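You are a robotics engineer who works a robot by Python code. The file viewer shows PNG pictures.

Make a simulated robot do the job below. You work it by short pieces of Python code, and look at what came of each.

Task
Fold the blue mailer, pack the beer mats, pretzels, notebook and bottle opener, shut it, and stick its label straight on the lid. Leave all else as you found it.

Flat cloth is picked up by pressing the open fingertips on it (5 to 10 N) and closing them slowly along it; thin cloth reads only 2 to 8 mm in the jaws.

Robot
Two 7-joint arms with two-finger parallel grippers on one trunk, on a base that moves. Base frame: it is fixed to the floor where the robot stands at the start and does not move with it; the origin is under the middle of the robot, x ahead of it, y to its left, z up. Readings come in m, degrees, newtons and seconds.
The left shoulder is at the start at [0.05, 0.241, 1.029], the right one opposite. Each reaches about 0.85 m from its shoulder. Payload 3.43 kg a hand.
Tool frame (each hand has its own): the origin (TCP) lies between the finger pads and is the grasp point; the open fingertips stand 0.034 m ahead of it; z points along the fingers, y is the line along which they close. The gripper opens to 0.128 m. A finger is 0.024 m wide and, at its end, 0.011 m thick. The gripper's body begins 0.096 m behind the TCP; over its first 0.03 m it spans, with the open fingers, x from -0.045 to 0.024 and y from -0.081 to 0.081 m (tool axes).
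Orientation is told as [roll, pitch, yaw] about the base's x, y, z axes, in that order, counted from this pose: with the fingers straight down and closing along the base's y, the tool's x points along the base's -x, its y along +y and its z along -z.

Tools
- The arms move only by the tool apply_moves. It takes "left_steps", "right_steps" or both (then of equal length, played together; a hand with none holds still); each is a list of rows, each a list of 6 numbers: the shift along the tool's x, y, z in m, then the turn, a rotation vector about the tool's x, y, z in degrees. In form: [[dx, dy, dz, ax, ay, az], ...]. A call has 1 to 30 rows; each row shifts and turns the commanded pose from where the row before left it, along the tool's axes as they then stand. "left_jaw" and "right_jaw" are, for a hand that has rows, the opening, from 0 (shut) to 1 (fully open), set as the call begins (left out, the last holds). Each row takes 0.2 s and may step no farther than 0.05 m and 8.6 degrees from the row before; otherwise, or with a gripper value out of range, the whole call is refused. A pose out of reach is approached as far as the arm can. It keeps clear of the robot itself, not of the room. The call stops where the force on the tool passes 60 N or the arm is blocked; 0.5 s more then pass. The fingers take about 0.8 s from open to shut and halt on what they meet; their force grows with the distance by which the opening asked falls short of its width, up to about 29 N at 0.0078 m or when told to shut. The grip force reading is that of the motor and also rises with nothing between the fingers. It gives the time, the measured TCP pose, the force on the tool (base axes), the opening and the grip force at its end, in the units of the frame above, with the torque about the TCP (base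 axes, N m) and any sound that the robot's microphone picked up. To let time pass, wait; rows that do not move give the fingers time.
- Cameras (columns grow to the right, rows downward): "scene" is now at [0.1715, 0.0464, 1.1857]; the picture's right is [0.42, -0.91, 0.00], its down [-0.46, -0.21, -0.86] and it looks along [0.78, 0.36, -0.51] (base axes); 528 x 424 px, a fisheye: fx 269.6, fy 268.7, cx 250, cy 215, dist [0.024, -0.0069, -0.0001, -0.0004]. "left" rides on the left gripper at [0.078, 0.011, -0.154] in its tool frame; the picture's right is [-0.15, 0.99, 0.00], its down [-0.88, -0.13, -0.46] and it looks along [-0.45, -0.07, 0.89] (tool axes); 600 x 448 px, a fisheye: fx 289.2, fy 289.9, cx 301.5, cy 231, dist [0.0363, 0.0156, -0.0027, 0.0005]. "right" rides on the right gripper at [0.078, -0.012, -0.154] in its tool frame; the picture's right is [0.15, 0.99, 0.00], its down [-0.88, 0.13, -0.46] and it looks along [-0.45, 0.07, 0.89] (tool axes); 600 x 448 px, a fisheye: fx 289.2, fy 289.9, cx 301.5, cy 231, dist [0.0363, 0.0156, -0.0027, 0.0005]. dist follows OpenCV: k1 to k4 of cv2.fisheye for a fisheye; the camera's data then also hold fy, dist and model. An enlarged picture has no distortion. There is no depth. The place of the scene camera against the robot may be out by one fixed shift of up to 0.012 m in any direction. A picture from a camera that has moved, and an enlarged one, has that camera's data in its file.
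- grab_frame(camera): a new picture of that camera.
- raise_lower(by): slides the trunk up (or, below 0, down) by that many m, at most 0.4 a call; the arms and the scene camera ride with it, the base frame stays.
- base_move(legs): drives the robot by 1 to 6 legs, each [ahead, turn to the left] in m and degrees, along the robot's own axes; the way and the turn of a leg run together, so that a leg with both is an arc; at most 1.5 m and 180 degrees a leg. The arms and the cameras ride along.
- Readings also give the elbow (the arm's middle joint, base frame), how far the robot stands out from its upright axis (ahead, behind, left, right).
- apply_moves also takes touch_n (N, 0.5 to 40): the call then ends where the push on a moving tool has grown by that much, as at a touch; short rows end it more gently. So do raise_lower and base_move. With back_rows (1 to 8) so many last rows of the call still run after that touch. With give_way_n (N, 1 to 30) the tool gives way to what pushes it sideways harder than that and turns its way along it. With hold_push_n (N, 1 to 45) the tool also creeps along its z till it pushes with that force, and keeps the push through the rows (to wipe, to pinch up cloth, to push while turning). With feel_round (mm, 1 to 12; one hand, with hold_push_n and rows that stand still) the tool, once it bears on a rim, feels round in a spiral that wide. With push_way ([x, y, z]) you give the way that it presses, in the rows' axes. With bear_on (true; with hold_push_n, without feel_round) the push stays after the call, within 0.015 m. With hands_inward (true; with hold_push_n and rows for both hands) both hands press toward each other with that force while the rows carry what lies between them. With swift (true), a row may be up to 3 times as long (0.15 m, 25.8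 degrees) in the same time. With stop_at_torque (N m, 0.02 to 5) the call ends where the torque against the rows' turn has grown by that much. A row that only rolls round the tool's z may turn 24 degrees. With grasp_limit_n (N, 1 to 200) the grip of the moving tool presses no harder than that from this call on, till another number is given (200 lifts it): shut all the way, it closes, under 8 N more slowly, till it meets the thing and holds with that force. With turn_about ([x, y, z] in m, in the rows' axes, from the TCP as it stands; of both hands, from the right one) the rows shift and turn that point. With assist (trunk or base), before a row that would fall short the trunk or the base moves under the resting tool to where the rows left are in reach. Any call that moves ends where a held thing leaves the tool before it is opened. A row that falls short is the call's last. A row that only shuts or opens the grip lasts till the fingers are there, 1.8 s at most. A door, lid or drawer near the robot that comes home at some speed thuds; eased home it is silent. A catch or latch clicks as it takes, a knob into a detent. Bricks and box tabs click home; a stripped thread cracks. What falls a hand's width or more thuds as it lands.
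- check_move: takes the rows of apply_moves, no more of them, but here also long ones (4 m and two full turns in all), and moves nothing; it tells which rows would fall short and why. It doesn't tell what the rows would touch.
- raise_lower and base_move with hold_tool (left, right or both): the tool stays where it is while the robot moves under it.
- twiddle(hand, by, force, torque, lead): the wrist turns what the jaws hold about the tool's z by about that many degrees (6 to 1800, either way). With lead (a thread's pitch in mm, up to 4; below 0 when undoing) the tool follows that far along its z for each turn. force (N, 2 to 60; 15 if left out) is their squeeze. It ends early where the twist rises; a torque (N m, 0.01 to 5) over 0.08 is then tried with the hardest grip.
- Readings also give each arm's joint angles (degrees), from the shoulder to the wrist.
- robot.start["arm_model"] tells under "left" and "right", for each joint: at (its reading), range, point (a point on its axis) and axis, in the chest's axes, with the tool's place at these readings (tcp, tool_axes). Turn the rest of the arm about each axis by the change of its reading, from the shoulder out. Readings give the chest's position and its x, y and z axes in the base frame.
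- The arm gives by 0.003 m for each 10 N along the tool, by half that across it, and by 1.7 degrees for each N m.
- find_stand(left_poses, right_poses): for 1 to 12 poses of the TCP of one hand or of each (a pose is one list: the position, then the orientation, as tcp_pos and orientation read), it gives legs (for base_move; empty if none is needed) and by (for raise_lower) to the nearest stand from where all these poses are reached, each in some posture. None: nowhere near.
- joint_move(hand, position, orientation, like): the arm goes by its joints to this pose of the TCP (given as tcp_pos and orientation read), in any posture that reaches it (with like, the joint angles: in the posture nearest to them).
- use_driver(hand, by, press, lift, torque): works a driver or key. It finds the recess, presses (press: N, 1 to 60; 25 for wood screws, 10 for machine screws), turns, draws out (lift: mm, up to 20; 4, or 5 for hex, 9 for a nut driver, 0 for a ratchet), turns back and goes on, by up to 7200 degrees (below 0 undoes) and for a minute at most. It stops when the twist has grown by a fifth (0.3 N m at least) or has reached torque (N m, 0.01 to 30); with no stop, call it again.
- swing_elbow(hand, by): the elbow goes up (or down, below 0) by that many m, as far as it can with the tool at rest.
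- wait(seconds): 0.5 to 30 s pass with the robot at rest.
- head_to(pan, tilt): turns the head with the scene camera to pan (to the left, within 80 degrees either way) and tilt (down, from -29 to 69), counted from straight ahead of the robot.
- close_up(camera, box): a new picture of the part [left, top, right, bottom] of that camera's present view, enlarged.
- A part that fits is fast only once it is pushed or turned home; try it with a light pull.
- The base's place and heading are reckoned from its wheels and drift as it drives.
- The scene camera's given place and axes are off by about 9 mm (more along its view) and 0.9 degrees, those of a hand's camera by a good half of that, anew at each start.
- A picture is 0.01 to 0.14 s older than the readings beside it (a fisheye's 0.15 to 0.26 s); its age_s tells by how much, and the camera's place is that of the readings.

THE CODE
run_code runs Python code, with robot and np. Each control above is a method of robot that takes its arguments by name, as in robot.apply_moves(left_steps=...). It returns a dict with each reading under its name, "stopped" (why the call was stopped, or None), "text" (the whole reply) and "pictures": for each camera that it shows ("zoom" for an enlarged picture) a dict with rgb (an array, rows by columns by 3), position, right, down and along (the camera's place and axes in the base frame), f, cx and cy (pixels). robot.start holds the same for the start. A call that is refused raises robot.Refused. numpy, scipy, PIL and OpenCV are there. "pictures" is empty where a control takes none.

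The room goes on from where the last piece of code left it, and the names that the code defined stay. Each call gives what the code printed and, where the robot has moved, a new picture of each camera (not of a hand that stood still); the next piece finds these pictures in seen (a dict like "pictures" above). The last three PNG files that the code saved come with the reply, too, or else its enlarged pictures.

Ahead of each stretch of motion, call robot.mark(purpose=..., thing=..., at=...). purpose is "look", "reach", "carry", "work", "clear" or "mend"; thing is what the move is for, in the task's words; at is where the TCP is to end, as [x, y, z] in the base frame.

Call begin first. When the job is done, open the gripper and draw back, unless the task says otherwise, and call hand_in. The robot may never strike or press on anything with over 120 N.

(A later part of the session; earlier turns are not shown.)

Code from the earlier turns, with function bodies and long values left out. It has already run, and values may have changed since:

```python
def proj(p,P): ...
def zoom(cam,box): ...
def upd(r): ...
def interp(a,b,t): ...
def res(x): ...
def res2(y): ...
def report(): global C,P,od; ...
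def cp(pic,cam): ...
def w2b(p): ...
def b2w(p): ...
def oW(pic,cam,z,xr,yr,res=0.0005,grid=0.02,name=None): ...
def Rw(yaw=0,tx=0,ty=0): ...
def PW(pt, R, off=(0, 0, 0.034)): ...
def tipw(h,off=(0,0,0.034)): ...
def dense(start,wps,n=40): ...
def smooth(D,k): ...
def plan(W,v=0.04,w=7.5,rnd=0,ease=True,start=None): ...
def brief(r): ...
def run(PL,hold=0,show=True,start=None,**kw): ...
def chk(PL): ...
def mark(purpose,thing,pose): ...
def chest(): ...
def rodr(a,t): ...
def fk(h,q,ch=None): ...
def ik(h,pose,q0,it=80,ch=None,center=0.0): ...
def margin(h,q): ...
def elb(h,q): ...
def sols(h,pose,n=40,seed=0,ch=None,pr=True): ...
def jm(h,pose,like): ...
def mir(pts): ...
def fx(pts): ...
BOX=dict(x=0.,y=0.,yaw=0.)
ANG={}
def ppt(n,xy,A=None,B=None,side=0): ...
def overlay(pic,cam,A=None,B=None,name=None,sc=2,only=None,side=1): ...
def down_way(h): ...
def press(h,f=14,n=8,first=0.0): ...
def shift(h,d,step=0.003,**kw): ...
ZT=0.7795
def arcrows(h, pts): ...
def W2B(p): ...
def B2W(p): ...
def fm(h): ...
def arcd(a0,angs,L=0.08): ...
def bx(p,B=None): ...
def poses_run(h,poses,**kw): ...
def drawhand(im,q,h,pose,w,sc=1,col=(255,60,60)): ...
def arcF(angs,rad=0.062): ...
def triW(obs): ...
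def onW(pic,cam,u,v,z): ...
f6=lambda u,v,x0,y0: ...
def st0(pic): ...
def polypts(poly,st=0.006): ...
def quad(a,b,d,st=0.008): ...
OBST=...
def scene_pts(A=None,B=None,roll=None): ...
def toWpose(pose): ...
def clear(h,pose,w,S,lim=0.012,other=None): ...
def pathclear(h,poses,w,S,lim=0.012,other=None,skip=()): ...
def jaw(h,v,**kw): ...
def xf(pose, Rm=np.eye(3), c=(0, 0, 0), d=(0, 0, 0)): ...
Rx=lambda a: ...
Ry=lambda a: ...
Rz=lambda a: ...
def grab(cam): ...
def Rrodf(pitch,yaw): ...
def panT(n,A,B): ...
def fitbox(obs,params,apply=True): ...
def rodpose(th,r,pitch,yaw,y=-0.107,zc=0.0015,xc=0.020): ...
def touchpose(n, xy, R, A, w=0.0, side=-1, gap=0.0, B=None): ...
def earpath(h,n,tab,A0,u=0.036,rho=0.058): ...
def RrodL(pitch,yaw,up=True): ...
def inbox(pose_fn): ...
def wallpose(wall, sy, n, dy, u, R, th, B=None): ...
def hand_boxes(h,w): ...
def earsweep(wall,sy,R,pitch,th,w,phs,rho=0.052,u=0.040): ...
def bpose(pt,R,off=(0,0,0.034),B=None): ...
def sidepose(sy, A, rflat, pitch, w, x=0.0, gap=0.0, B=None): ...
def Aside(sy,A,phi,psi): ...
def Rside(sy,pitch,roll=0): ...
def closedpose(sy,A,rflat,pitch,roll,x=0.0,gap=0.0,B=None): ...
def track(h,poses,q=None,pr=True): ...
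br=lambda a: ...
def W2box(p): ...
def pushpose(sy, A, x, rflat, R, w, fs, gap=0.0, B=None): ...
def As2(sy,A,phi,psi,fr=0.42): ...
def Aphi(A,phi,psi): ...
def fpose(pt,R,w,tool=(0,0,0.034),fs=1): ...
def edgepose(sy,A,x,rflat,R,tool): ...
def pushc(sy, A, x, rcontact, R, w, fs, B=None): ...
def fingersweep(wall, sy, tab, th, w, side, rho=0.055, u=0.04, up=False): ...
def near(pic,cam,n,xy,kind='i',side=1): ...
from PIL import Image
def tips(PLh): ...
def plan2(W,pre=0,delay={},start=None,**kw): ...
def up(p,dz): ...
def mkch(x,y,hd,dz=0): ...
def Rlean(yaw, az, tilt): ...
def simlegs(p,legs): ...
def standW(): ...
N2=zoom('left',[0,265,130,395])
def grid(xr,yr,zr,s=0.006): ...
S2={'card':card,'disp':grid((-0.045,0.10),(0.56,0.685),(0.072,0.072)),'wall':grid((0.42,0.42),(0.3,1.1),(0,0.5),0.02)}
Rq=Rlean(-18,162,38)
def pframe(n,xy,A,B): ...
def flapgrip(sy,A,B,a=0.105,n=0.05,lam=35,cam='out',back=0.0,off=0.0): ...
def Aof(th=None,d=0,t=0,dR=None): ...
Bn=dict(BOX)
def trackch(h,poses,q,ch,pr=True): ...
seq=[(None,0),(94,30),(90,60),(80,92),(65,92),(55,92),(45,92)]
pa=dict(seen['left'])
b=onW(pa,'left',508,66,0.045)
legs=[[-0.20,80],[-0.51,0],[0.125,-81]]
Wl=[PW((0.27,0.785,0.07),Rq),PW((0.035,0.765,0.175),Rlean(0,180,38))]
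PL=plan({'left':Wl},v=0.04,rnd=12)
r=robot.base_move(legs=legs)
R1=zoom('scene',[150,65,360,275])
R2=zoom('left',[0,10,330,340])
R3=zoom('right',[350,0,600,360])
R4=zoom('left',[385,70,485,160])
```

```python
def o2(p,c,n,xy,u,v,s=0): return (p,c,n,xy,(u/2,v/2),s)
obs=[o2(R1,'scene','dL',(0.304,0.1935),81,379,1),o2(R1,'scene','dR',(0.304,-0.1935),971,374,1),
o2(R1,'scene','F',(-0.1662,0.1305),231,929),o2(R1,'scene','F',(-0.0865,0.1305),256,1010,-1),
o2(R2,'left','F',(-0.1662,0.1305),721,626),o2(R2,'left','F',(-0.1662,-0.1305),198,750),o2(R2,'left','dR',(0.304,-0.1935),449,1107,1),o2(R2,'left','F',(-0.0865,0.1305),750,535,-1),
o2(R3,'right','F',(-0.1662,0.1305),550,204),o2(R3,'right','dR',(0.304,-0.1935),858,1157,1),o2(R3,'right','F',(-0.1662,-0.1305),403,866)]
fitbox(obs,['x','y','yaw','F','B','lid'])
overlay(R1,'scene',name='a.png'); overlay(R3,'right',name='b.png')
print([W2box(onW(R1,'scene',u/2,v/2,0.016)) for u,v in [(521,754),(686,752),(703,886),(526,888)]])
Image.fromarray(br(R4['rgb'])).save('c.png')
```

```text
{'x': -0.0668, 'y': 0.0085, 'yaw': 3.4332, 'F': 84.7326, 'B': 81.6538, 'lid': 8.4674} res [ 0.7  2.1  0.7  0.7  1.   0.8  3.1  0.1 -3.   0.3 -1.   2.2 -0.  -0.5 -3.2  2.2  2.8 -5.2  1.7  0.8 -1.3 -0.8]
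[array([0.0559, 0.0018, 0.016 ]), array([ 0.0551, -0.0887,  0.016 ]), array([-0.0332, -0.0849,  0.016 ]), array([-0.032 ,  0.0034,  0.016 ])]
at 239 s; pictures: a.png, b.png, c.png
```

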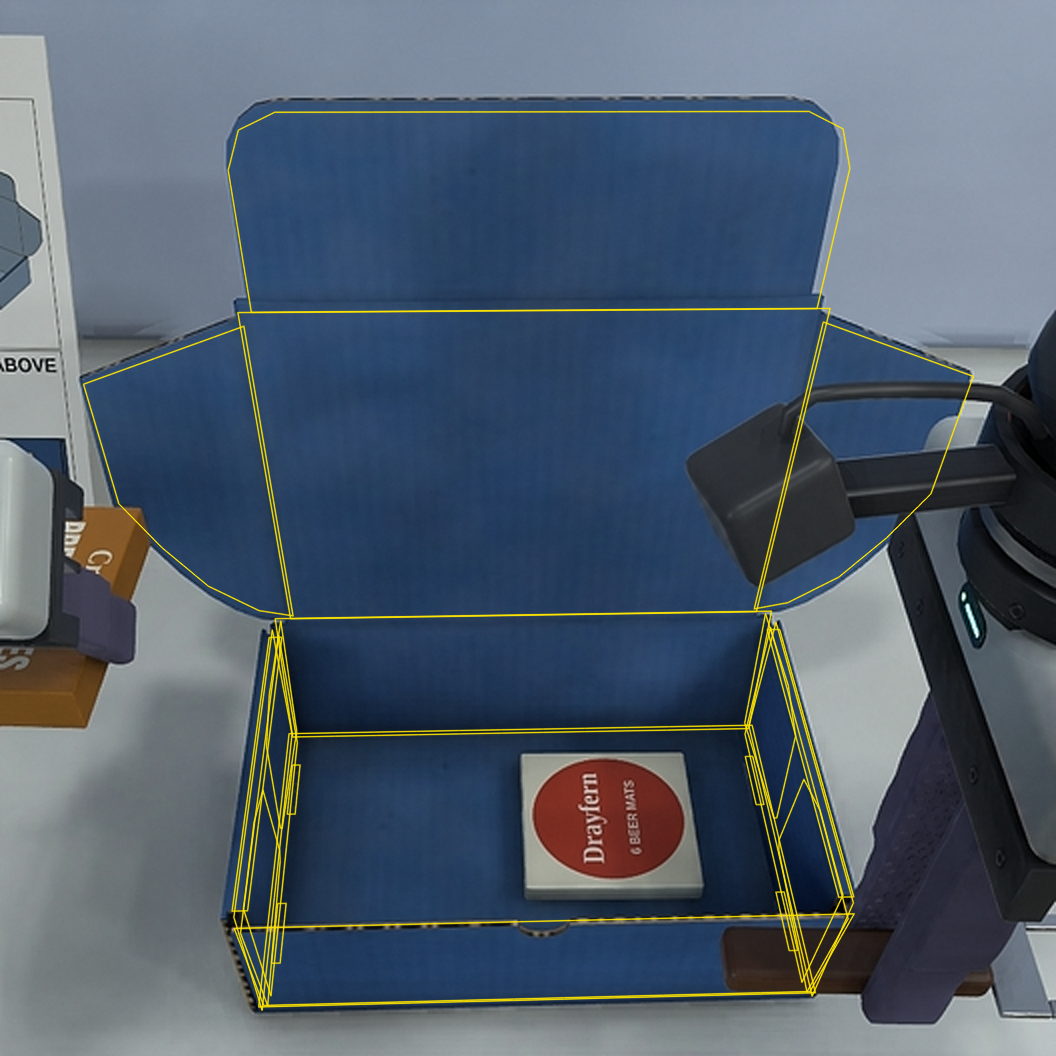

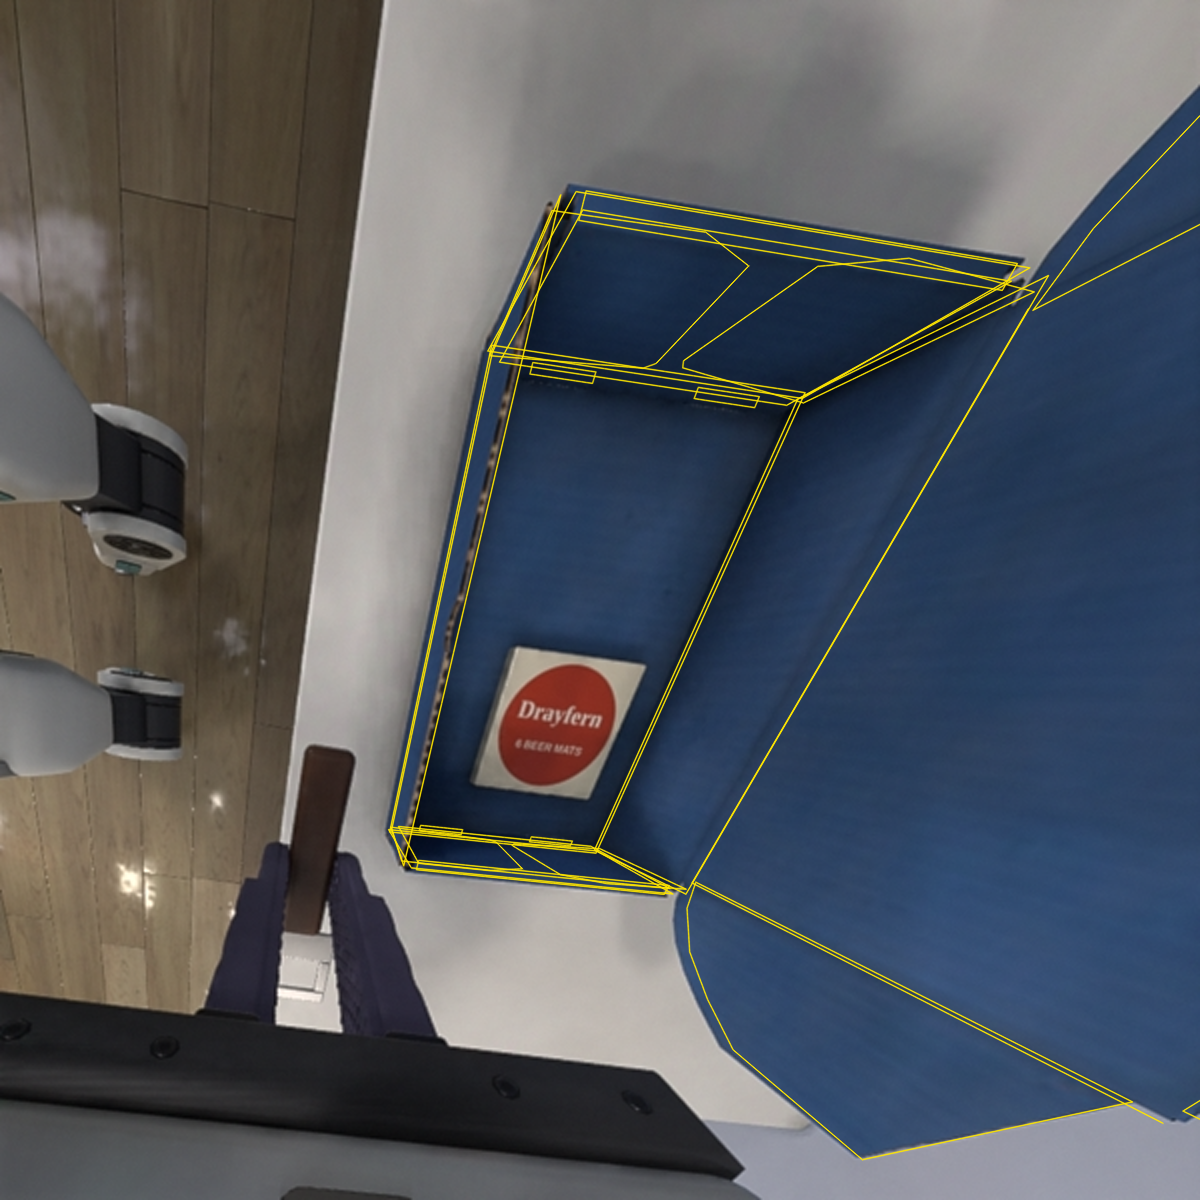

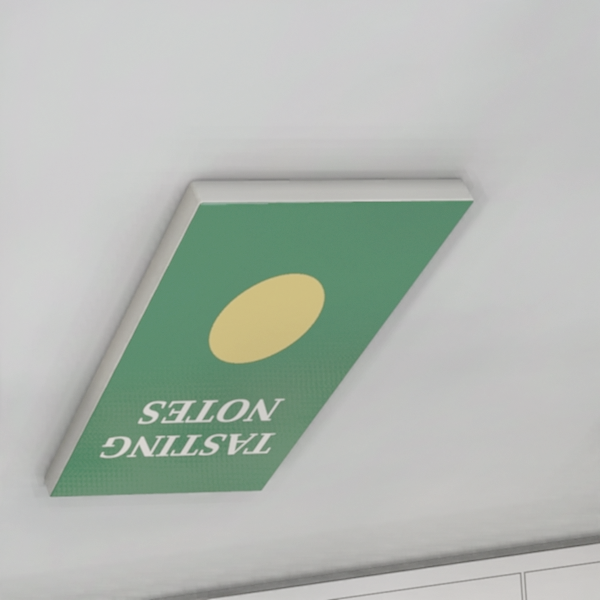

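```python
ANG['lid']=0; fitbox(obs,['x','y','yaw','F','B'])
def T(*o): 
    p,e=triW([(a,b,u/2,v/2) for a,b,u,v in o]); return np.round(W2box(p),4),e
print('lid top R',T((R1,'scene',823,295),(R3,'right',1172,1120),(R2,'left',534,1146)),W2box(ppt('lid',(0.336,-0.1225),side=1)))
print('dR corner',T((R1,'scene',971,374),(R3,'right',858,1157),(R2,'left',449,1107)),W2box(ppt('dR',(0.304,-0.1935),side=1)))
print('hinge R',T((R1,'scene',757,615),(R3,'right',683,884),(R2,'left',576,927)),W2box(ppt('dR',(0.169,-0.121),side=1)))
print('hinge L',T((R1,'scene',287,621),(R3,'right',1013,305),(R2,'left',859,881)),W2box(ppt('dL',(0.169,0.121),side=1)))
print('F top L',T((R1,'scene',231,929),(R3,'right',550,204),(R2,'left',721,626)),W2box(ppt('F',(-0.1662,0.1305))))
print('F top R',T((R3,'right',403,866),(R2,'left',198,750)),W2box(ppt('F',(-0.1662,-0.1305))))
print('inner back L',T((R1,'scene',300,736),(R3,'right',784,413)))
print('inner back R',T((R1,'scene',739,729),(R3,'right',596,843),(R2,'left',586,845)))
nb=np.array([onW(R4,'left',u,v,0.009) for u,v in [(199,203),(474,201),(262,490),(50,496)]]); print(nb,nb.mean(0),np.degrees(np.arctan2(*((nb[3]+nb[2]-nb[0]-nb[1]))[1::-1])))
overlay(R1,'scene',name='a.png')
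```

```text
{'x': -0.0668, 'y': 0.0086, 'yaw': 3.4504, 'F': 84.7311, 'B': 87.1654} res [ 0.3  1.9  1.   0.4  0.9  0.8  3.1  0.1 -3.   0.3 -0.9  2.3 -0.6 -0.  -3.2  2.1  2.8 -5.3  2.   1.5 -1.3 -0.8]
lid top R (array([ 0.1067, -0.123 ,  0.2496]), np.float64(8.8)) [ 0.0974 -0.1225  0.2507]
dR corner (array([ 0.096 , -0.1931,  0.2184]), np.float64(2.1)) [ 0.0958 -0.1935  0.2188]
hinge R (array([ 0.0921, -0.1233,  0.0822]), np.float64(1.1)) [ 0.0891 -0.121   0.0839]
hinge L (array([0.0941, 0.1239, 0.0809]), np.float64(5.4)) [0.0891 0.121  0.0839]
F top L (array([-0.0924,  0.1314,  0.0777]), np.float64(2.8)) [-0.0938  0.1305  0.0808]
F top R (array([-0.0923, -0.1328,  0.0773]), np.float64(2.2)) [-0.0938 -0.1305  0.0808]
inner back L (array([0.0833, 0.1251, 0.0017]), np.float64(1.8))
inner back R (array([ 0.0814, -0.1242,  0.0055]), np.float64(0.5))
[[-0.0479  0.358   0.009 ]
 [-0.0362  0.4306  0.009 ]
 [ 0.0664  0.4145  0.009 ]
 [ 0.0546  0.3421  0.009 ]] [0.0092 0.3863 0.009 ] -8.87288625411012
at 239 s; pictures: a.png
```

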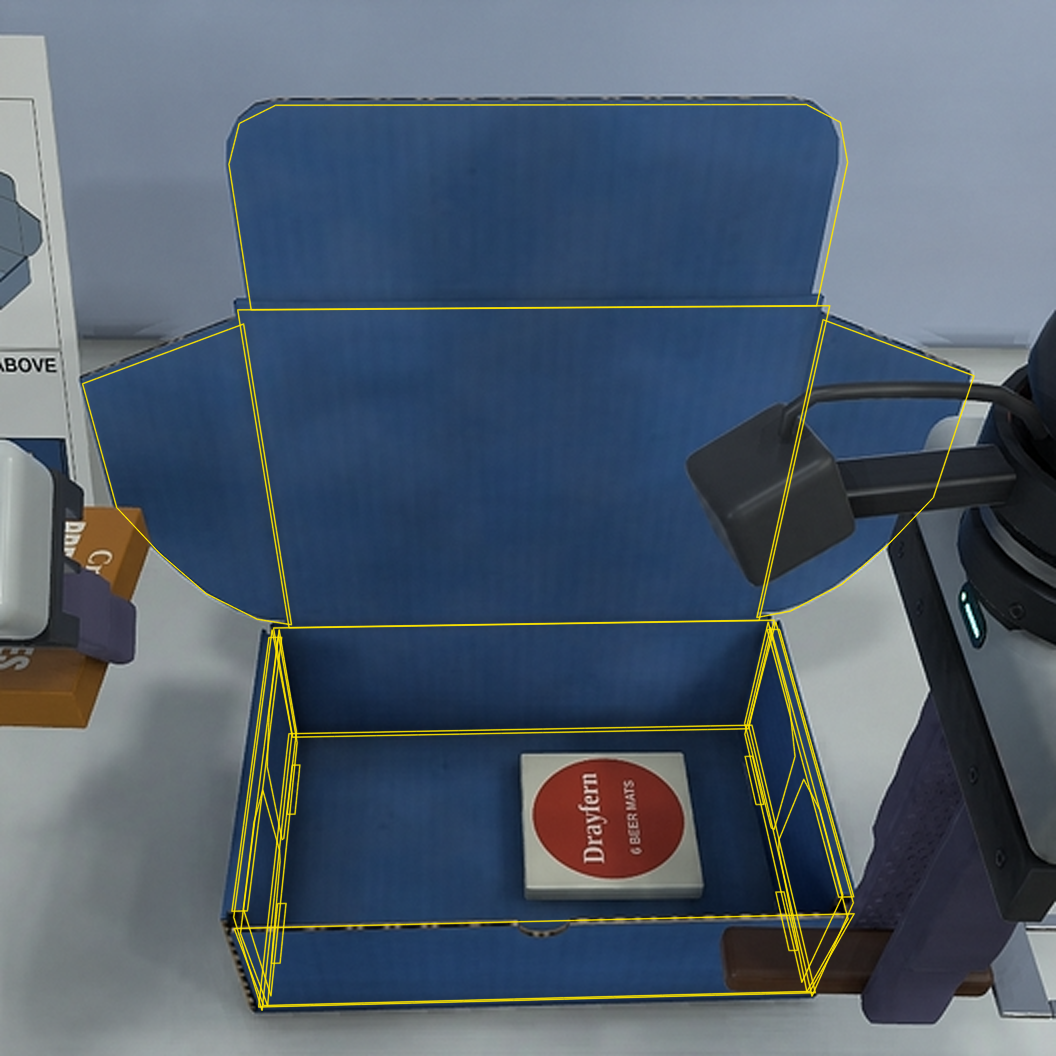

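```python
ANG['B']=86.3
Ry_=Rz(2.0)[:2,:2]
OBST.pop('mats',None); OBST.pop('note',None)
OBST['card']=np.array([(0.128+0.153*t,y,0.264*t) for t in np.linspace(0,1,40) for y in np.arange(0.70,0.275,-0.008)])
OBST['mats']=np.array([bx((x,y,0.016)) for x in np.arange(-0.033,0.056,0.005) for y in np.arange(-0.088,0.004,0.005)])
S=scene_pts()
Rp=Rlean(BOX['yaw'],180+BOX['yaw'],38)
e=bx((0.010,0.058,0))
Wl=[PW((e[0]-0.005,e[1]+0.005,0.135),Rp),PW((e[0],e[1],0.021),Rp)]
Wr=[PW((-0.17,-0.27,0.146),Rw(-88))]
PL=plan2({'left':Wl,'right':Wr},v=0.035,rnd=12)
chk(PL); pathclear('left',PL['left'],0.053,S,lim=0.025); print(tips(PL['left']))
```

```text
9 rows: every row is in reach
left clearance: {'tL': (0.0215, 'finger+', 6), 'iL': (0.0215, 'finger+', 6), 'mats': (0.0185, 'tip-', 8), 'base': (0.0111, 'tip-', 8), 'table': (0.0136, 'tip+', 8)}
[[-0.088, 0.193, 0.17], [-0.083, 0.164, 0.162], [-0.077, 0.134, 0.153], [-0.072, 0.105, 0.144], [-0.067, 0.081, 0.127], [-0.064, 0.07, 0.099], [-0.062, 0.069, 0.068], [-0.061, 0.068, 0.037], [-0.06, 0.067, 0.021]]
at 239 s; pictures: scene
```

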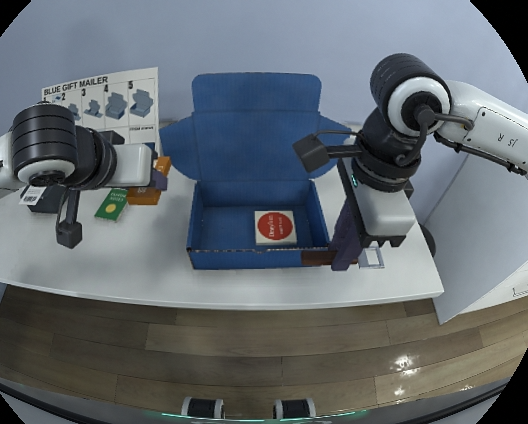

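```python
E=PW((e[0],e[1],0.0115),Rp)
mark('carry','pretzels',E)
r=run(PL)
r=run(plan({'left':[E]},v=0.004),touch_n=3)
```

```text
t=241.2 stopped=None
 left tip [-0.0597  0.0687  0.0212] z-axis [ 0.62  0.04 -0.79] F [-0.1 -0.   0.3] w 0.0529 grip 28.5 q [63.4, 21.6, -89.5, 107.2, 25.5, -87.7, 89.4]
 right tip [-0.1696 -0.2691  0.1447] z-axis [ 0.  0. -1.] F [-0.5  0.1 -1.1] w 0.0209 grip 29.2 q [92.1, 64.1, -86.4, 115.7, -86.9, 94.6, -38.9]
  | left joints allow a turn about the tool's z of: [310.0, -130.0]
  | right joints allow a turn about the tool's z of: [210.0, -130.0]
t=242.7 stopped=stopped in row 4 (left hand): the force on the tool changed by as much as was asked; the commanded pose now lies on the row's line, as far along as the tool got
 left tip [-0.0618  0.0679  0.0136] z-axis [ 0.61  0.03 -0.79] F [0.3 0.  1.2] w 0.0529 grip 29.3 q [62.4, 21.5, -89.8, 106.5, 24.6, -86.7, 89.8]
 right tip [-0.1709 -0.2692  0.146 ] z-axis [ 0.  0. -1.] F [ 0.5 -0.2 -0.2] w 0.0209 grip 28.8 q [92.1, 64.1, -86.3, 115.7, -86.9, 94.7, -38.9]
  | left joints allow a turn about the tool's z of: [310.0, -130.0]
  | stopped in row 4 (left hand): the force on the tool changed by as much as was asked; the commanded pose now lies on the row's line, as far along as the tool got
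at 243 s; pictures: scene, right, left
```

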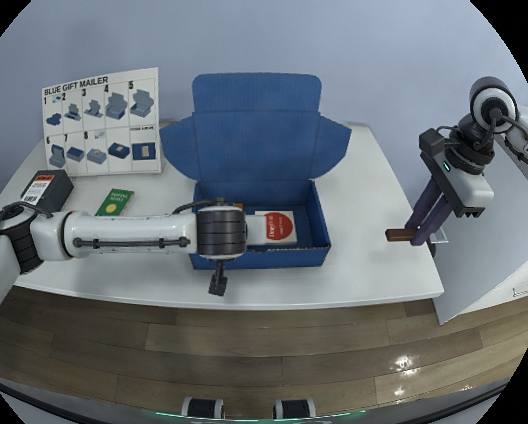

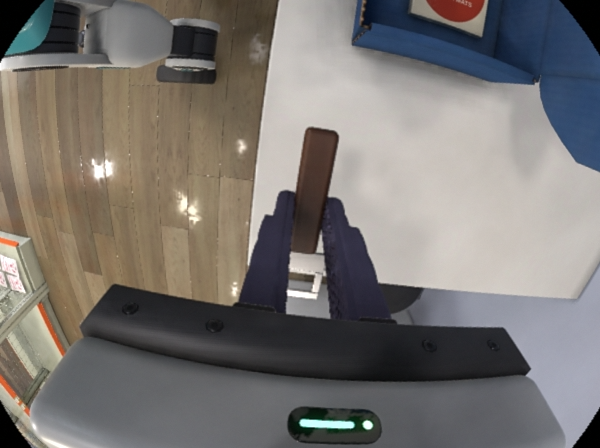

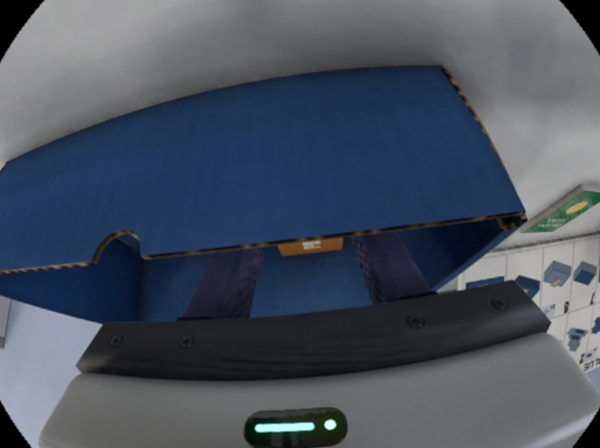

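```python
Rn=Rlean(-8.9,171.1,9)
W1=[PW((e[0]-0.012,e[1],0.105),Rp)]
P1=plan2({'left':W1},pre=3,v=0.035)
Hn=PW((0.0092-0.007,0.3863+0.001,0.05),Rn)
P2=plan({'left':[PW((-0.075,0.15,0.135),Rlean(0,180,30)),PW((-0.03,0.33,0.10),Rlean(-7,173,14)),Hn]},start={'left':W1[-1]},v=0.04,rnd=14)
pathclear('left',P1['left'],0.066,S,lim=0.02); pathclear('left',P2['left'],0.10,S,lim=0.03); print(tips(P2['left']))
track('left',P2['left'][::3]+[Hn,PW((0.0092,0.3863,0.003),Rn)])
en=bx((0.008,-0.043,0)); Rn2=Rlean(BOX['yaw'],180+BOX['yaw'],9)
track('left',[PW((-0.06,0.15,0.13),Rn2),PW((en[0],en[1],0.13),Rn2),PW((en[0],en[1],0.02),Rn2)])
```

```text
left clearance: {'mats': (0.0129, 'tip-', 0), 'base': (0.0034, 'tip+', 0), 'F': (0.019, 'body', 0), 'eFL': (0.0181, 'mount+', 0), 'oL': (0.0178, 'body', 0), 'tL': (0.0141, 'mount+', 0), 'iL': (0.0141, 'mount+', 0), 'table': (0.006, 'tip+', 0)}
left clearance: {'eFL': (0.0293, 'tip+', 0), 'oL': (0.0205, 'tip+', 0), 'tL': (0.0205, 'tip+', 0), 'iL': (0.0205, 'tip+', 0)}
[[-0.073, 0.084, 0.111], [-0.074, 0.117, 0.123], [-0.071, 0.151, 0.129], [-0.065, 0.186, 0.127], [-0.057, 0.22, 0.121], [-0.049, 0.254, 0.114], [-0.04, 0.288, 0.107], [-0.031, 0.32, 0.098], [-0.019, 0.35, 0.082], [-0.005, 0.375, 0.061], [0.002, 0.387, 0.05]]
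[ 71.  25. -81. 117.  38. -97.  86.] 0.0 [-0.26  0.37  0.29]
[ 73.  44. -73. 117.  56. -89.  67.] 0.0 [-0.31  0.46  0.32]
[ 74.  53. -72. 102.  70. -84.  40.] 0.0001 [-0.34  0.5   0.33]
[ 73.  50. -73.  77.  76. -81.  16.] 0.0 [-0.33  0.49  0.32]
[ 73.  49. -73.  72.  76. -81.  12.] 0.0 [-0.33  0.48  0.32]
[ 69.  46. -74.  67.  75. -75.  10.] 0.0 [-0.32  0.47  0.3 ]
[ 78.  29. -72.  94.  72. -99.  63.] 0.0 [-0.26  0.39  0.33]
[ 82.  -2. -76.  69.  69. -98.  70.] 0.0 [-0.23  0.23  0.34]
[ 72.  -2. -82.  66.  62. -87.  70.] 0.0 [-0.24  0.23  0.29]
at 243 s; pictures: none, as the robot has not moved
```

```python
W1=[PW((e[0]-0.012,e[1],0.115),Rp)]
mark('clear','pretzels',W1[-1])
r=run(plan2({'left':W1},pre=3,v=0.035),left_jaw=0.52)
P2=plan({'left':[PW((-0.075,0.15,0.14),Rlean(0,180,30)),PW((-0.03,0.33,0.10),Rlean(-7,173,14)),Hn]},v=0.04,rnd=14)
mark('reach','notebook',Hn)
r=run(P2,left_jaw=0.8)
```

```text
t=245.7 stopped=None
 left tip [-0.0694  0.0644  0.1121] z-axis [ 0.61  0.04 -0.79] F [ 0.4  0.6 -0.2] w 0.0670 grip 0.0 q [70.4, 20.8, -81.5, 114.3, 35.3, -99.1, 87.6]
 right tip [-0.1709 -0.2692  0.146 ] z-axis [ 0.  0. -1.] F [0.5 0.6 0.2] w 0.0209 grip 28.8 q [92.1, 64.1, -86.3, 115.7, -86.9, 94.7, -38.9]
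  | left joints allow a turn about the tool's z of: [300.0, -140.0]
t=248.9 stopped=None
 left tip [0.0037 0.3884 0.0503] z-axis [ 0.15 -0.03 -0.99] F [0.2 0.5 0.3] w 0.1019 grip 0.1 q [71.7, 48.4, -71.1, 71.0, 75.5, -81.9, 10.4]
 right tip [-0.1709 -0.2692  0.146 ] z-axis [ 0.  0. -1.] F [ 0.2  0.4 -0.6] w 0.0209 grip 29.1 q [92.4, 64.1, -86.1, 115.6, -86.6, 95.1, -38.9]
  | left joints allow a turn about the tool's z of: [180.0, -160.0]
at 249 s; pictures: scene, left
```

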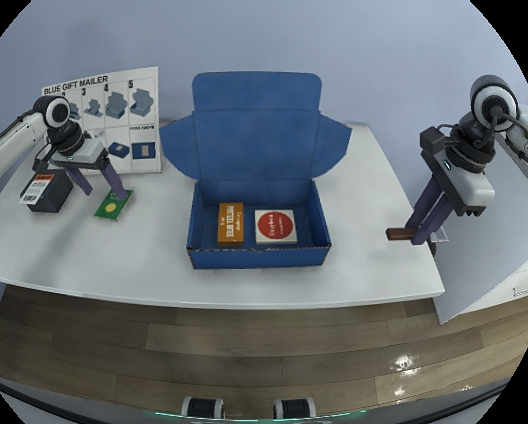

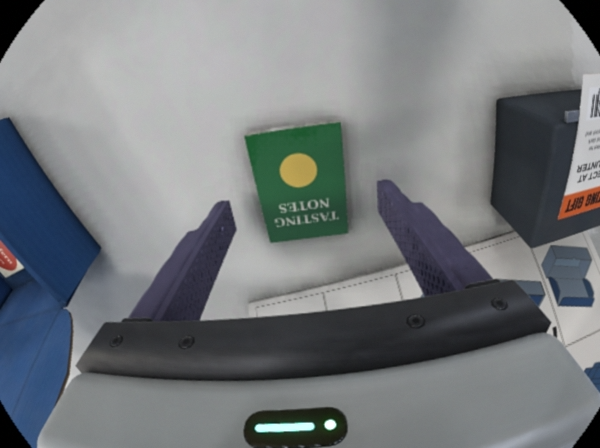

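```python
lf=seen['left']
nb=np.array([onW(lf,'left',u,v,0.009) for u,v in [(246,137),(341,123),(348,233),(270,242)]]); cc=nb.mean(0); print(nb,cc)
U1=zoom('left',[470,60,600,260]); U2=zoom('scene',[10,160,80,220])
Image.fromarray(br(U1['rgb'])).resize((1200,1200)).save('a.png'); Image.fromarray(br(U2['rgb'])).resize((1056,1056)).save('b.png')
Gn=PW((cc[0],cc[1],0.0035),Rn)
mark('reach','notebook',Gn)
r=run(plan({'left':[Gn]},v=0.012),touch_n=5)
```

```text
[[-0.044   0.3583  0.009 ]
 [-0.033   0.4295  0.009 ]
 [ 0.068   0.4129  0.009 ]
 [ 0.0559  0.341   0.009 ]] [0.0117 0.3854 0.009 ]
t=251.3 stopped=None
 left tip [0.01   0.3841 0.0039] z-axis [ 0.15 -0.03 -0.99] F [0.3 0.6 0.9] w 0.1019 grip 0.0 q [67.8, 45.4, -71.6, 66.1, 73.7, -76.9, 9.3]
 right tip [-0.1709 -0.2692  0.146 ] z-axis [ 0.  0. -1.] F [-0.5 -0.5 -0.4] w 0.0209 grip 28.6 q [92.4, 64.1, -86.1, 115.6, -86.6, 95.1, -38.9]
  | left joints allow a turn about the tool's z of: [180.0, -160.0]
at 251 s; pictures: scene, left, a.png, b.png
```

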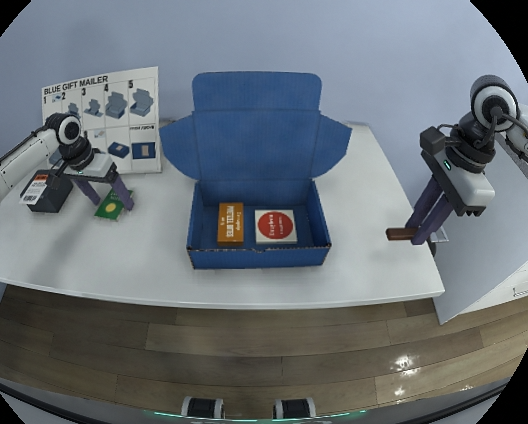

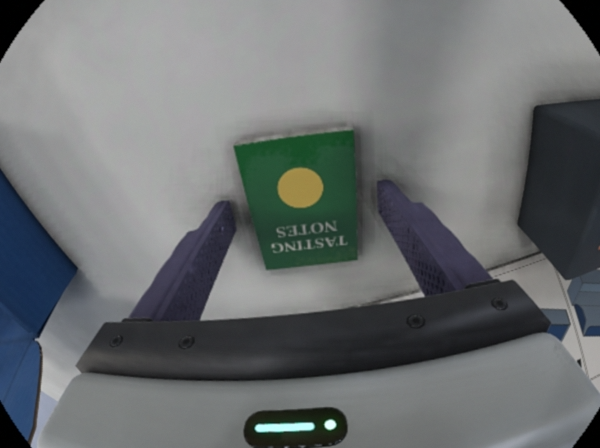

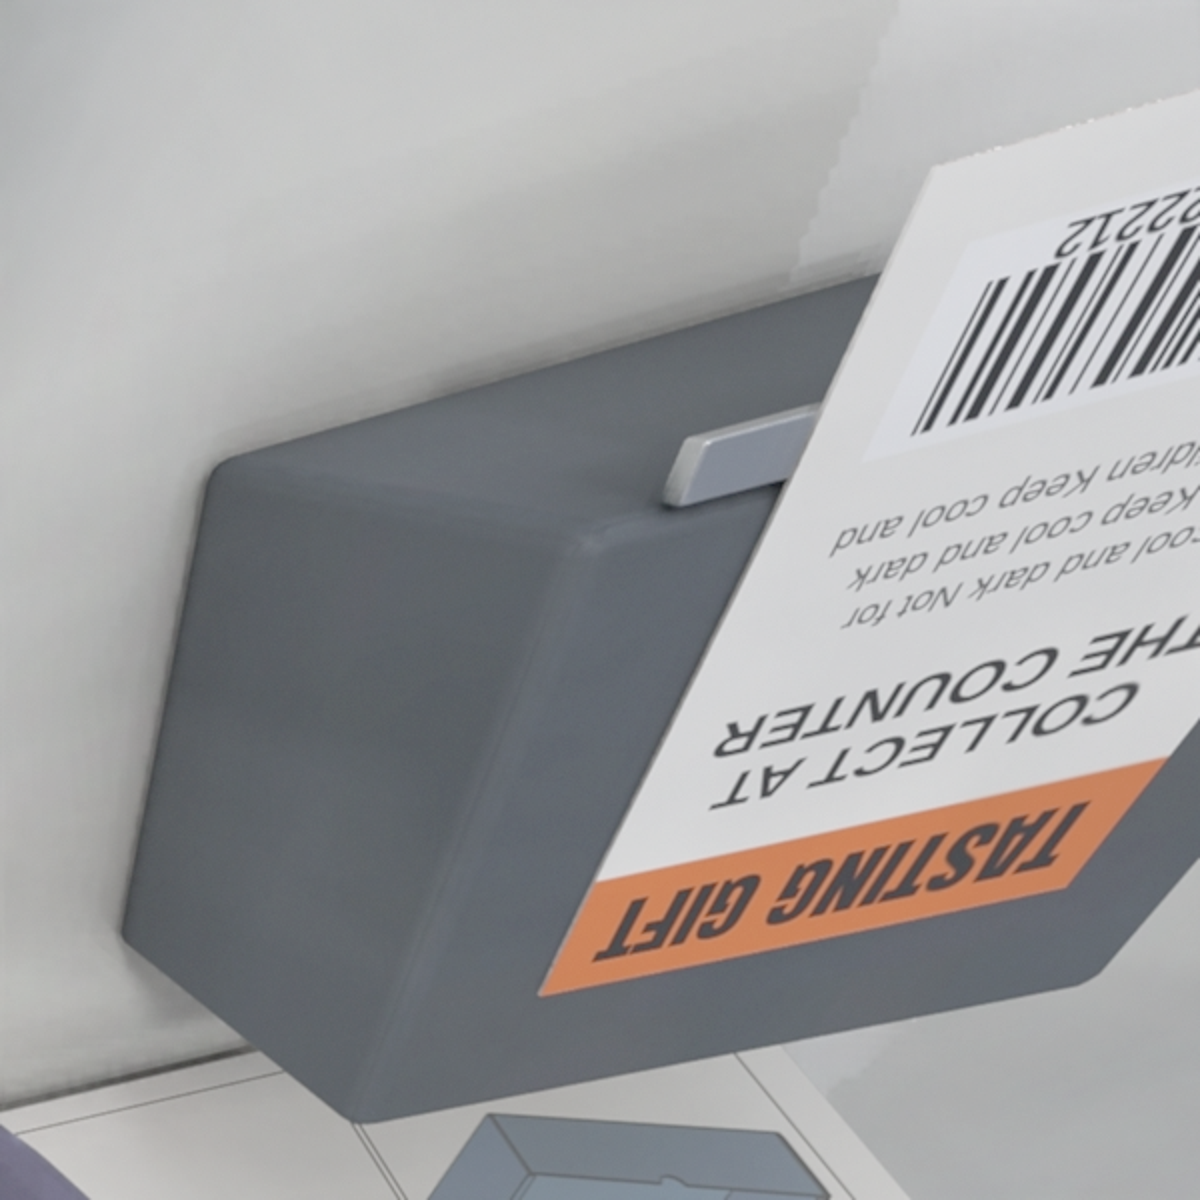

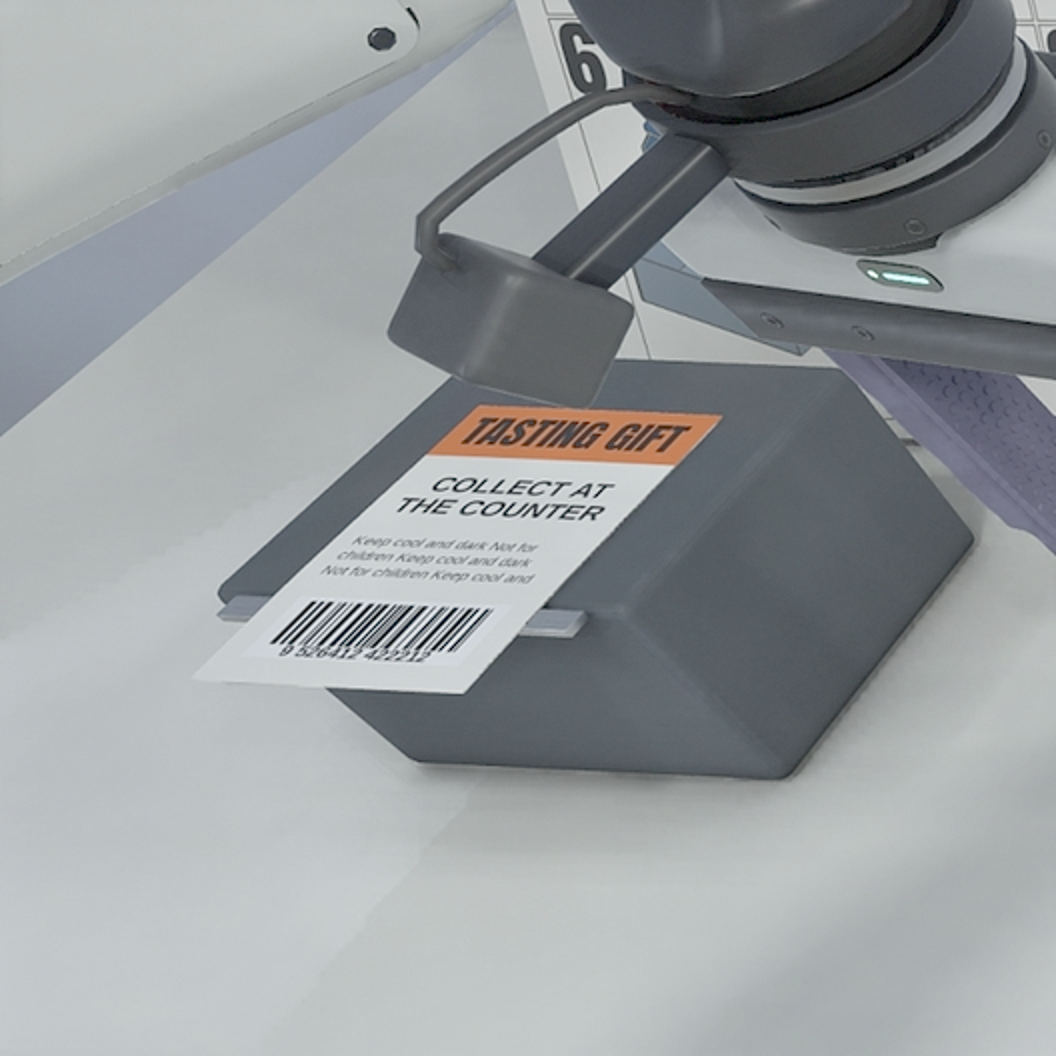

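```python
mark('reach','notebook',Gn)
r=run({'left':[up(Gn,-0.0005)]*4},left_jaw=0.0)
assert 0.068<r['left_gripper_width']<0.076 and r['left_finger_force']>15
z0=tipw('left')[2]
en=bx((0.010,-0.043,0))
Wl=[PW((0.005,0.38,0.05),Rn),PW((-0.065,0.27,0.125),Rlean(-3,177,9)),PW((en[0]-0.003,en[1],0.135),Rn2),PW((en[0],en[1],z0+0.024),Rn2)]
PL=plan({'left':Wl},v=0.04,rnd=14)
chk(PL); pathclear('left',PL['left'],0.073,S,lim=0.025); print(tips(PL['left']))
```

```text
t=252.6 stopped=None
 left tip [0.0125 0.3872 0.0053] z-axis [ 0.15 -0.02 -0.99] F [-0.2  0.2  0.2] w 0.0731 grip 28.9 q [67.9, 45.0, -71.6, 65.5, 73.5, -77.0, 8.9]
 right tip [-0.1709 -0.2692  0.146 ] z-axis [ 0.  0. -1.] F [ 1.4  0.4 -1.1] w 0.0209 grip 28.8 q [92.4, 64.1, -86.1, 115.6, -86.6, 95.1, -38.9]
  | left joints allow a turn about the tool's z of: [180.0, -170.0]
16 rows: every row is in reach
left clearance: {'table': (0.022, 'tip-', 0), 'mats': (0.0115, 'tip-', 15), 'base': (0.0245, 'tip+', 15)}
[[0.009, 0.384, 0.024], [-0.002, 0.368, 0.055], [-0.02, 0.341, 0.076], [-0.037, 0.314, 0.095], [-0.052, 0.282, 0.111], [-0.059, 0.246, 0.12], [-0.062, 0.208, 0.126], [-0.062, 0.17, 0.128], [-0.061, 0.132, 0.13], [-0.06, 0.094, 0.131], [-0.059, 0.056, 0.132], [-0.058, 0.018, 0.129], [-0.057, -0.019, 0.119], [-0.056, -0.034, 0.087], [-0.055, -0.034, 0.048], [-0.054, -0.034, 0.029]]
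at 253 s; pictures: scene, left
```

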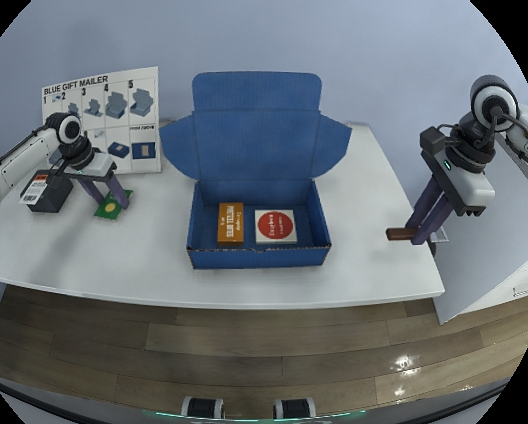

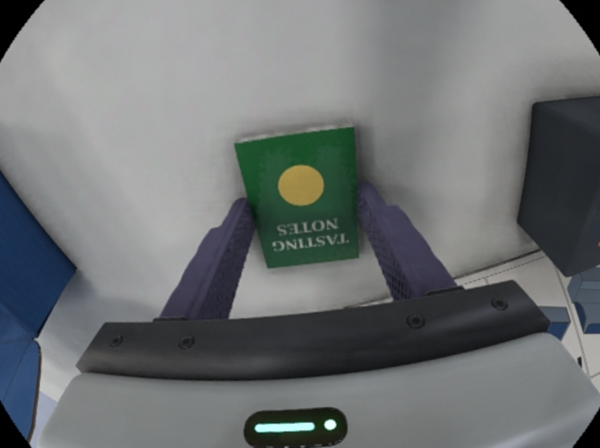

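```python
E=PW((en[0],en[1],z0+0.0135),Rn2)
mark('carry','notebook',E)
r=run(PL)
if r['stopped'] is None:
    r=run(plan({'left':[E]},v=0.004),touch_n=3)
```

```text
t=256.3 stopped=None
 left tip [-0.0568 -0.0353  0.0283] z-axis [ 0.16  0.01 -0.99] F [ 0.1  0.6 -0.4] w 0.0731 grip 29.0 q [73.4, -1.9, -82.1, 66.8, 62.9, -87.9, 69.7]
 right tip [-0.1709 -0.2692  0.146 ] z-axis [ 0.  0. -1.] F [-0.7  0.2 -1. ] w 0.0209 grip 28.9 q [92.2, 64.1, -86.2, 115.7, -86.8, 94.8, -38.9]
  | left joints allow a turn about the tool's z of: [240.0, -120.0]
t=257.3 stopped=None
 left tip [-0.0535 -0.0332  0.0203] z-axis [ 0.16  0.01 -0.99] F [-0.1 -1.1  2.1] w 0.0731 grip 29.6 q [72.6, -1.9, -82.3, 65.6, 62.5, -86.8, 68.8]
 right tip [-0.1709 -0.2692  0.1461] z-axis [ 0.  0. -1.] F [ 0.6  0.5 -1. ] w 0.0209 grip 28.8 q [92.2, 64.1, -86.2, 115.7, -86.8, 94.8, -38.9]
  | left joints allow a turn about the tool's z of: [240.0, -120.0]
at 257 s; pictures: scene, left
```

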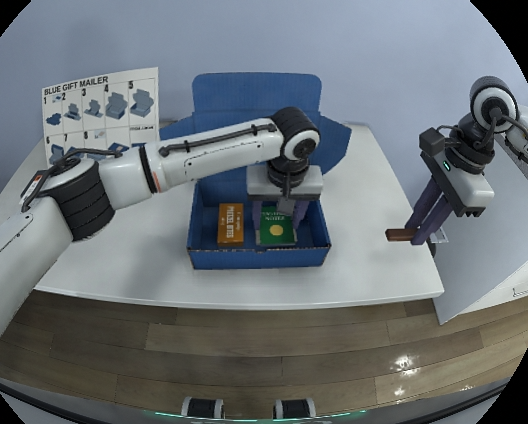

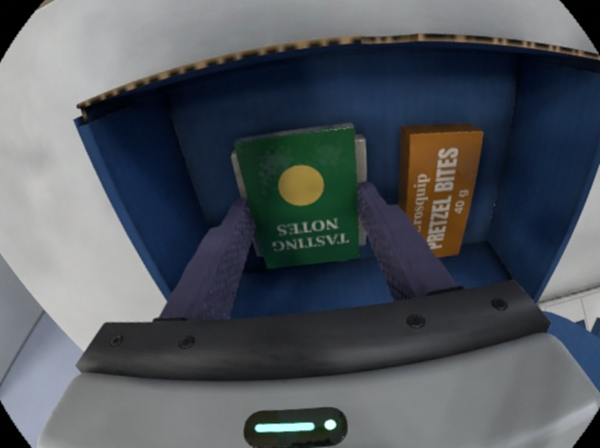

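```python
OBST['mats']=np.array([bx((x,y,0.025)) for x in np.arange(-0.042,0.063,0.005) for y in np.arange(-0.08,-0.006,0.005)]+[bx((x,y,0.022)) for x in np.arange(-0.042,0.066,0.005) for y in np.arange(0.031,0.086,0.005)])
S=scene_pts()
GL=dict(a=0.098,n=0.054,lam=38,cam='out'); GR=dict(a=0.108,n=0.052,lam=8,cam='in')
A0=Aof(None,0)
preL=flapgrip(1,A0,BOX,a=0.108,n=0.108,lam=38,cam='out')
W1=[PW((en[0]-0.008,en[1],0.115),Rn2)]
P1=plan2({'left':W1},pre=3,v=0.035)
midL=PW((-0.075,0.19,0.16),interp(W1[-1],preL,0.6)[1]); midL2=PW(np.array(b2w(preL[0]+preL[1][:,2]*0.034))-np.array([0.05,-0.005,ZT+0.005]),preL[1])
Ro2=Rw(BOX['yaw']-90); eo=bx((-0.012,-0.012,0))
Wr=[PW((eo[0]-0.008,eo[1]-0.005,0.14),Ro2),PW((eo[0],eo[1],0.036),Ro2)]
P2=plan2({'left':[midL,midL2,preL],'right':Wr},delay={'right':5},start={'left':W1[-1]},v=0.035,w=8,rnd=12)
pathclear('left',P2['left'],0.05,S,lim=0.03); pathclear('right',P2['right'],0.021,S,lim=0.03)
print(tips(P2['left'])); print(tips(P2['right']))
track('left',P2['left'][::3]+[preL,flapgrip(1,A0,BOX,**GL)]); track('right',P2['right'][::3]+P2['right'][-1:])
```

```text
left clearance: {'dL': (0.0286, 'tip+', 13)}
right clearance: {'mats': (0.011, 'tip+', 16), 'lid': (0.0257, 'body', 16)}
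[[-0.063, -0.019, 0.118], [-0.064, 0.011, 0.124], [-0.065, 0.041, 0.13], [-0.066, 0.071, 0.136], [-0.068, 0.101, 0.142], [-0.07, 0.131, 0.148], [-0.071, 0.156, 0.153], [-0.07, 0.178, 0.159], [-0.065, 0.2, 0.165], [-0.057, 0.213, 0.17], [-0.048, 0.225, 0.175], [-0.04, 0.236, 0.18], [-0.03, 0.244, 0.184], [0.002, 0.245, 0.188], [0.018, 0.243, 0.19], [0.018, 0.243, 0.19], [0.018, 0.243, 0.19]]
[[-0.171, -0.269, 0.146], [-0.171, -0.269, 0.146], [-0.171, -0.269, 0.146], [-0.171, -0.269, 0.146], [-0.171, -0.269, 0.146], [-0.166, -0.254, 0.146], [-0.156, -0.222, 0.145], [-0.145, -0.191, 0.144], [-0.135, -0.16, 0.144], [-0.125, -0.129, 0.143], [-0.115, -0.097, 0.142], [-0.105, -0.066, 0.14], [-0.094, -0.036, 0.135], [-0.085, -0.01, 0.117], [-0.082, -0.007, 0.085], [-0.079, -0.005, 0.052], [-0.078, -0.004, 0.036]]
[ 80.   3. -76.  77.  68. -96.  69.] 0.0 [-0.23  0.26  0.33]
[ 77.  27. -72.  98.  73. -88.  46.] 0.0002 [-0.26  0.38  0.33]
[ 73.  47. -65. 103.  85. -80.  10.] 0.0 [-0.32  0.47  0.32]
[ 71.  53. -59.  91. 100. -82. -30.] 0.0 [-0.34  0.49  0.32]
[ 74.  45. -57.  66. 108. -93. -65.] 0.0 [-0.31  0.46  0.33]
[ 80.  34. -59.  45. 104. -97. -74.] 0.0 [-0.27  0.42  0.35]
[ 80.  34. -59.  45. 104. -97. -74.] 0.0 [-0.27  0.42  0.35]
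[ 78.  31. -59.  51. 104. -92. -67.] 0.0001 [-0.27  0.4   0.34]
[ 92.  64. -86. 116. -87.  95. -39.] 0.0 [-0.37 -0.5   0.39]
[ 92.  64. -86. 116. -87.  95. -39.] 0.0 [-0.37 -0.5   0.39]
[ 92.  55. -86. 113. -87.  94. -33.] 0.0 [-0.33 -0.47  0.39]
[ 92.  37. -87. 102. -88.  94. -26.] 0.0 [-0.26 -0.39  0.39]
[ 92.  19. -88.  86. -89.  93. -25.] 0.0 [-0.22 -0.31  0.39]
[ 84.  12. -93.  77. -95.  85. -28.] 0.0002 [-0.22 -0.27  0.35]
[ 83.  12. -93.  75. -96.  83. -28.] 0.0 [-0.22 -0.27  0.34]
at 257 s; pictures: none, as the robot has not moved
```

```python
mark('clear','notebook',W1[-1])
r=run(P1,left_jaw=0.66)
P2=plan2({'left':[midL,midL2,preL],'right':Wr},delay={'right':5},v=0.035,w=8,rnd=12)
E=PW((eo[0],eo[1],0.0245),Ro2)
mark('carry','bottle opener',E)
r=run(P2,left_jaw=0.32)
if r['stopped'] is None:
    r=run(plan({'right':[E]},v=0.004),touch_n=3)
```

```text
t=259.6 stopped=None
 left tip [-0.0605 -0.0317  0.1152] z-axis [ 0.16  0.02 -0.99] F [-0.2 -0.7 -0.4] w 0.0850 grip 0.1 q [80.0, -1.0, -75.8, 71.5, 66.9, -97.6, 71.3]
 right tip [-0.1709 -0.2692  0.146 ] z-axis [ 0.  0. -1.] F [-0.4 -0.  -0.8] w 0.0209 grip 28.9 q [92.2, 64.1, -86.2, 115.7, -86.8, 94.8, -38.9]
  | left joints allow a turn about the tool's z of: [240.0, -110.0]
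t=263.5 stopped=None
 left tip [0.0177 0.2437 0.1848] z-axis [-0.02 -0.62 -0.78] F [-1.   0.7 -0.2] w 0.0404 grip 0.1 q [78.9, 33.9, -56.8, 45.2, 102.7, -97.2, -73.9]
 right tip [-0.0778 -0.0046  0.035 ] z-axis [ 0. -0. -1.] F [-0.7  0.6 -0.5] w 0.0209 grip 28.7 q [82.8, 11.6, -93.8, 75.2, -95.6, 83.2, -28.0]
  | left joints allow a turn about the tool's z of: [90.0, -250.0]
  | right joints allow a turn about the tool's z of: [200.0, -140.0]
t=264.5 stopped=None
 left tip [0.0177 0.2437 0.1849] z-axis [-0.01 -0.62 -0.78] F [-0.5  0.1  0.3] w 0.0404 grip 0.1 q [78.9, 33.9, -56.8, 45.2, 102.7, -97.2, -73.8]
 right tip [-0.0784 -0.0036  0.0266] z-axis [ 0. -0. -1.] F [0.2 0.1 2.6] w 0.0209 grip 28.9 q [81.9, 11.6, -94.3, 74.8, -96.1, 82.3, -28.6]
  | right joints allow a turn about the tool's z of: [200.0, -140.0]
at 265 s; pictures: scene, right, left
```

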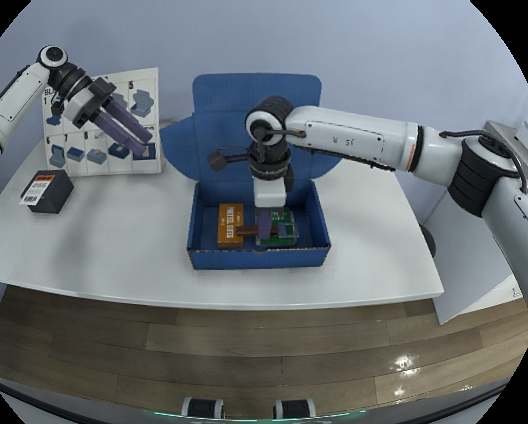

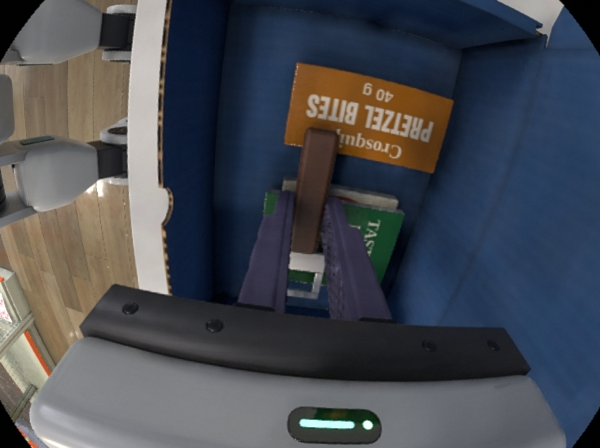

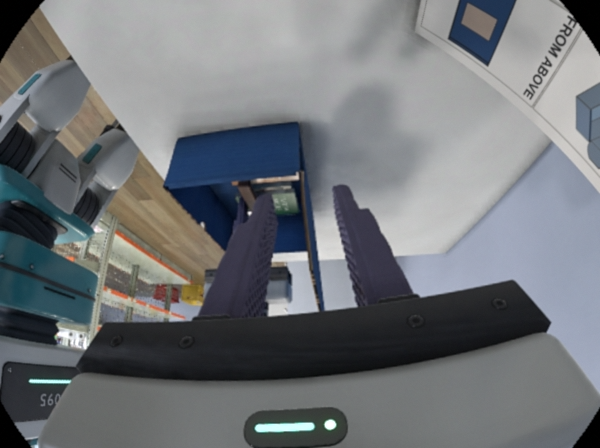

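```python
preR=flapgrip(-1,A0,BOX,a=0.112,n=0.106,lam=8,cam='in')
tR=np.array(b2w(preR[0]+preR[1][:,2]*0.034))-np.array([0,0,ZT]); print(tR)
W1=[PW((eo[0]-0.006,eo[1],0.11),Ro2)]
P1=plan2({'right':W1},pre=3,v=0.035)
Wr=[PW((-0.085,-0.19,0.17),interp(W1[-1],preR,0.7)[1]),PW(tR+np.array([-0.06,-0.012,0]),preR[1]),preR]
P2=plan({'right':Wr},start={'right':W1[-1]},v=0.035,rnd=12)
pathclear('right',P2['right'],0.042,S,lim=0.03); print(tips(P2['right']))
gR=flapgrip(-1,A0,BOX,**GR); print(clear('right',gR,0.042,S,lim=0.04))
track('right',P2['right'][::3]+[preR,gR])
```

```text
[ 0.0456 -0.2121  0.1935]
right clearance: {'dR': (0.0229, 'tip+', 9)}
[[-0.084, -0.02, 0.115], [-0.084, -0.051, 0.125], [-0.084, -0.082, 0.135], [-0.085, -0.114, 0.145], [-0.084, -0.145, 0.155], [-0.08, -0.176, 0.166], [-0.063, -0.2, 0.177], [-0.035, -0.214, 0.187], [-0.004, -0.221, 0.193], [0.029, -0.215, 0.194], [0.046, -0.212, 0.194]]
{'dR': (0.0195, 'tip+')}
[ 90.  16. -89.  82. -90.  90. -27.] 0.0002 [-0.22 -0.29  0.38]
[ 91.  33. -86.  90. -86.  93. -35.] 0.0 [-0.25 -0.37  0.39]
[ 93.  42. -84.  84. -82.  97. -49.] 0.0 [-0.28 -0.42  0.4 ]
[ 96.  25. -85.  45. -83. 100. -71.] 0.0 [-0.24 -0.34  0.41]
[ 96.  19. -85.  34. -84. 100. -77.] 0.0001 [-0.23 -0.31  0.42]
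[ 95.  16. -85.  36. -83.  99. -70.] 0.0001 [-0.22 -0.29  0.41]
at 265 s; pictures: none, as the robot has not moved
```

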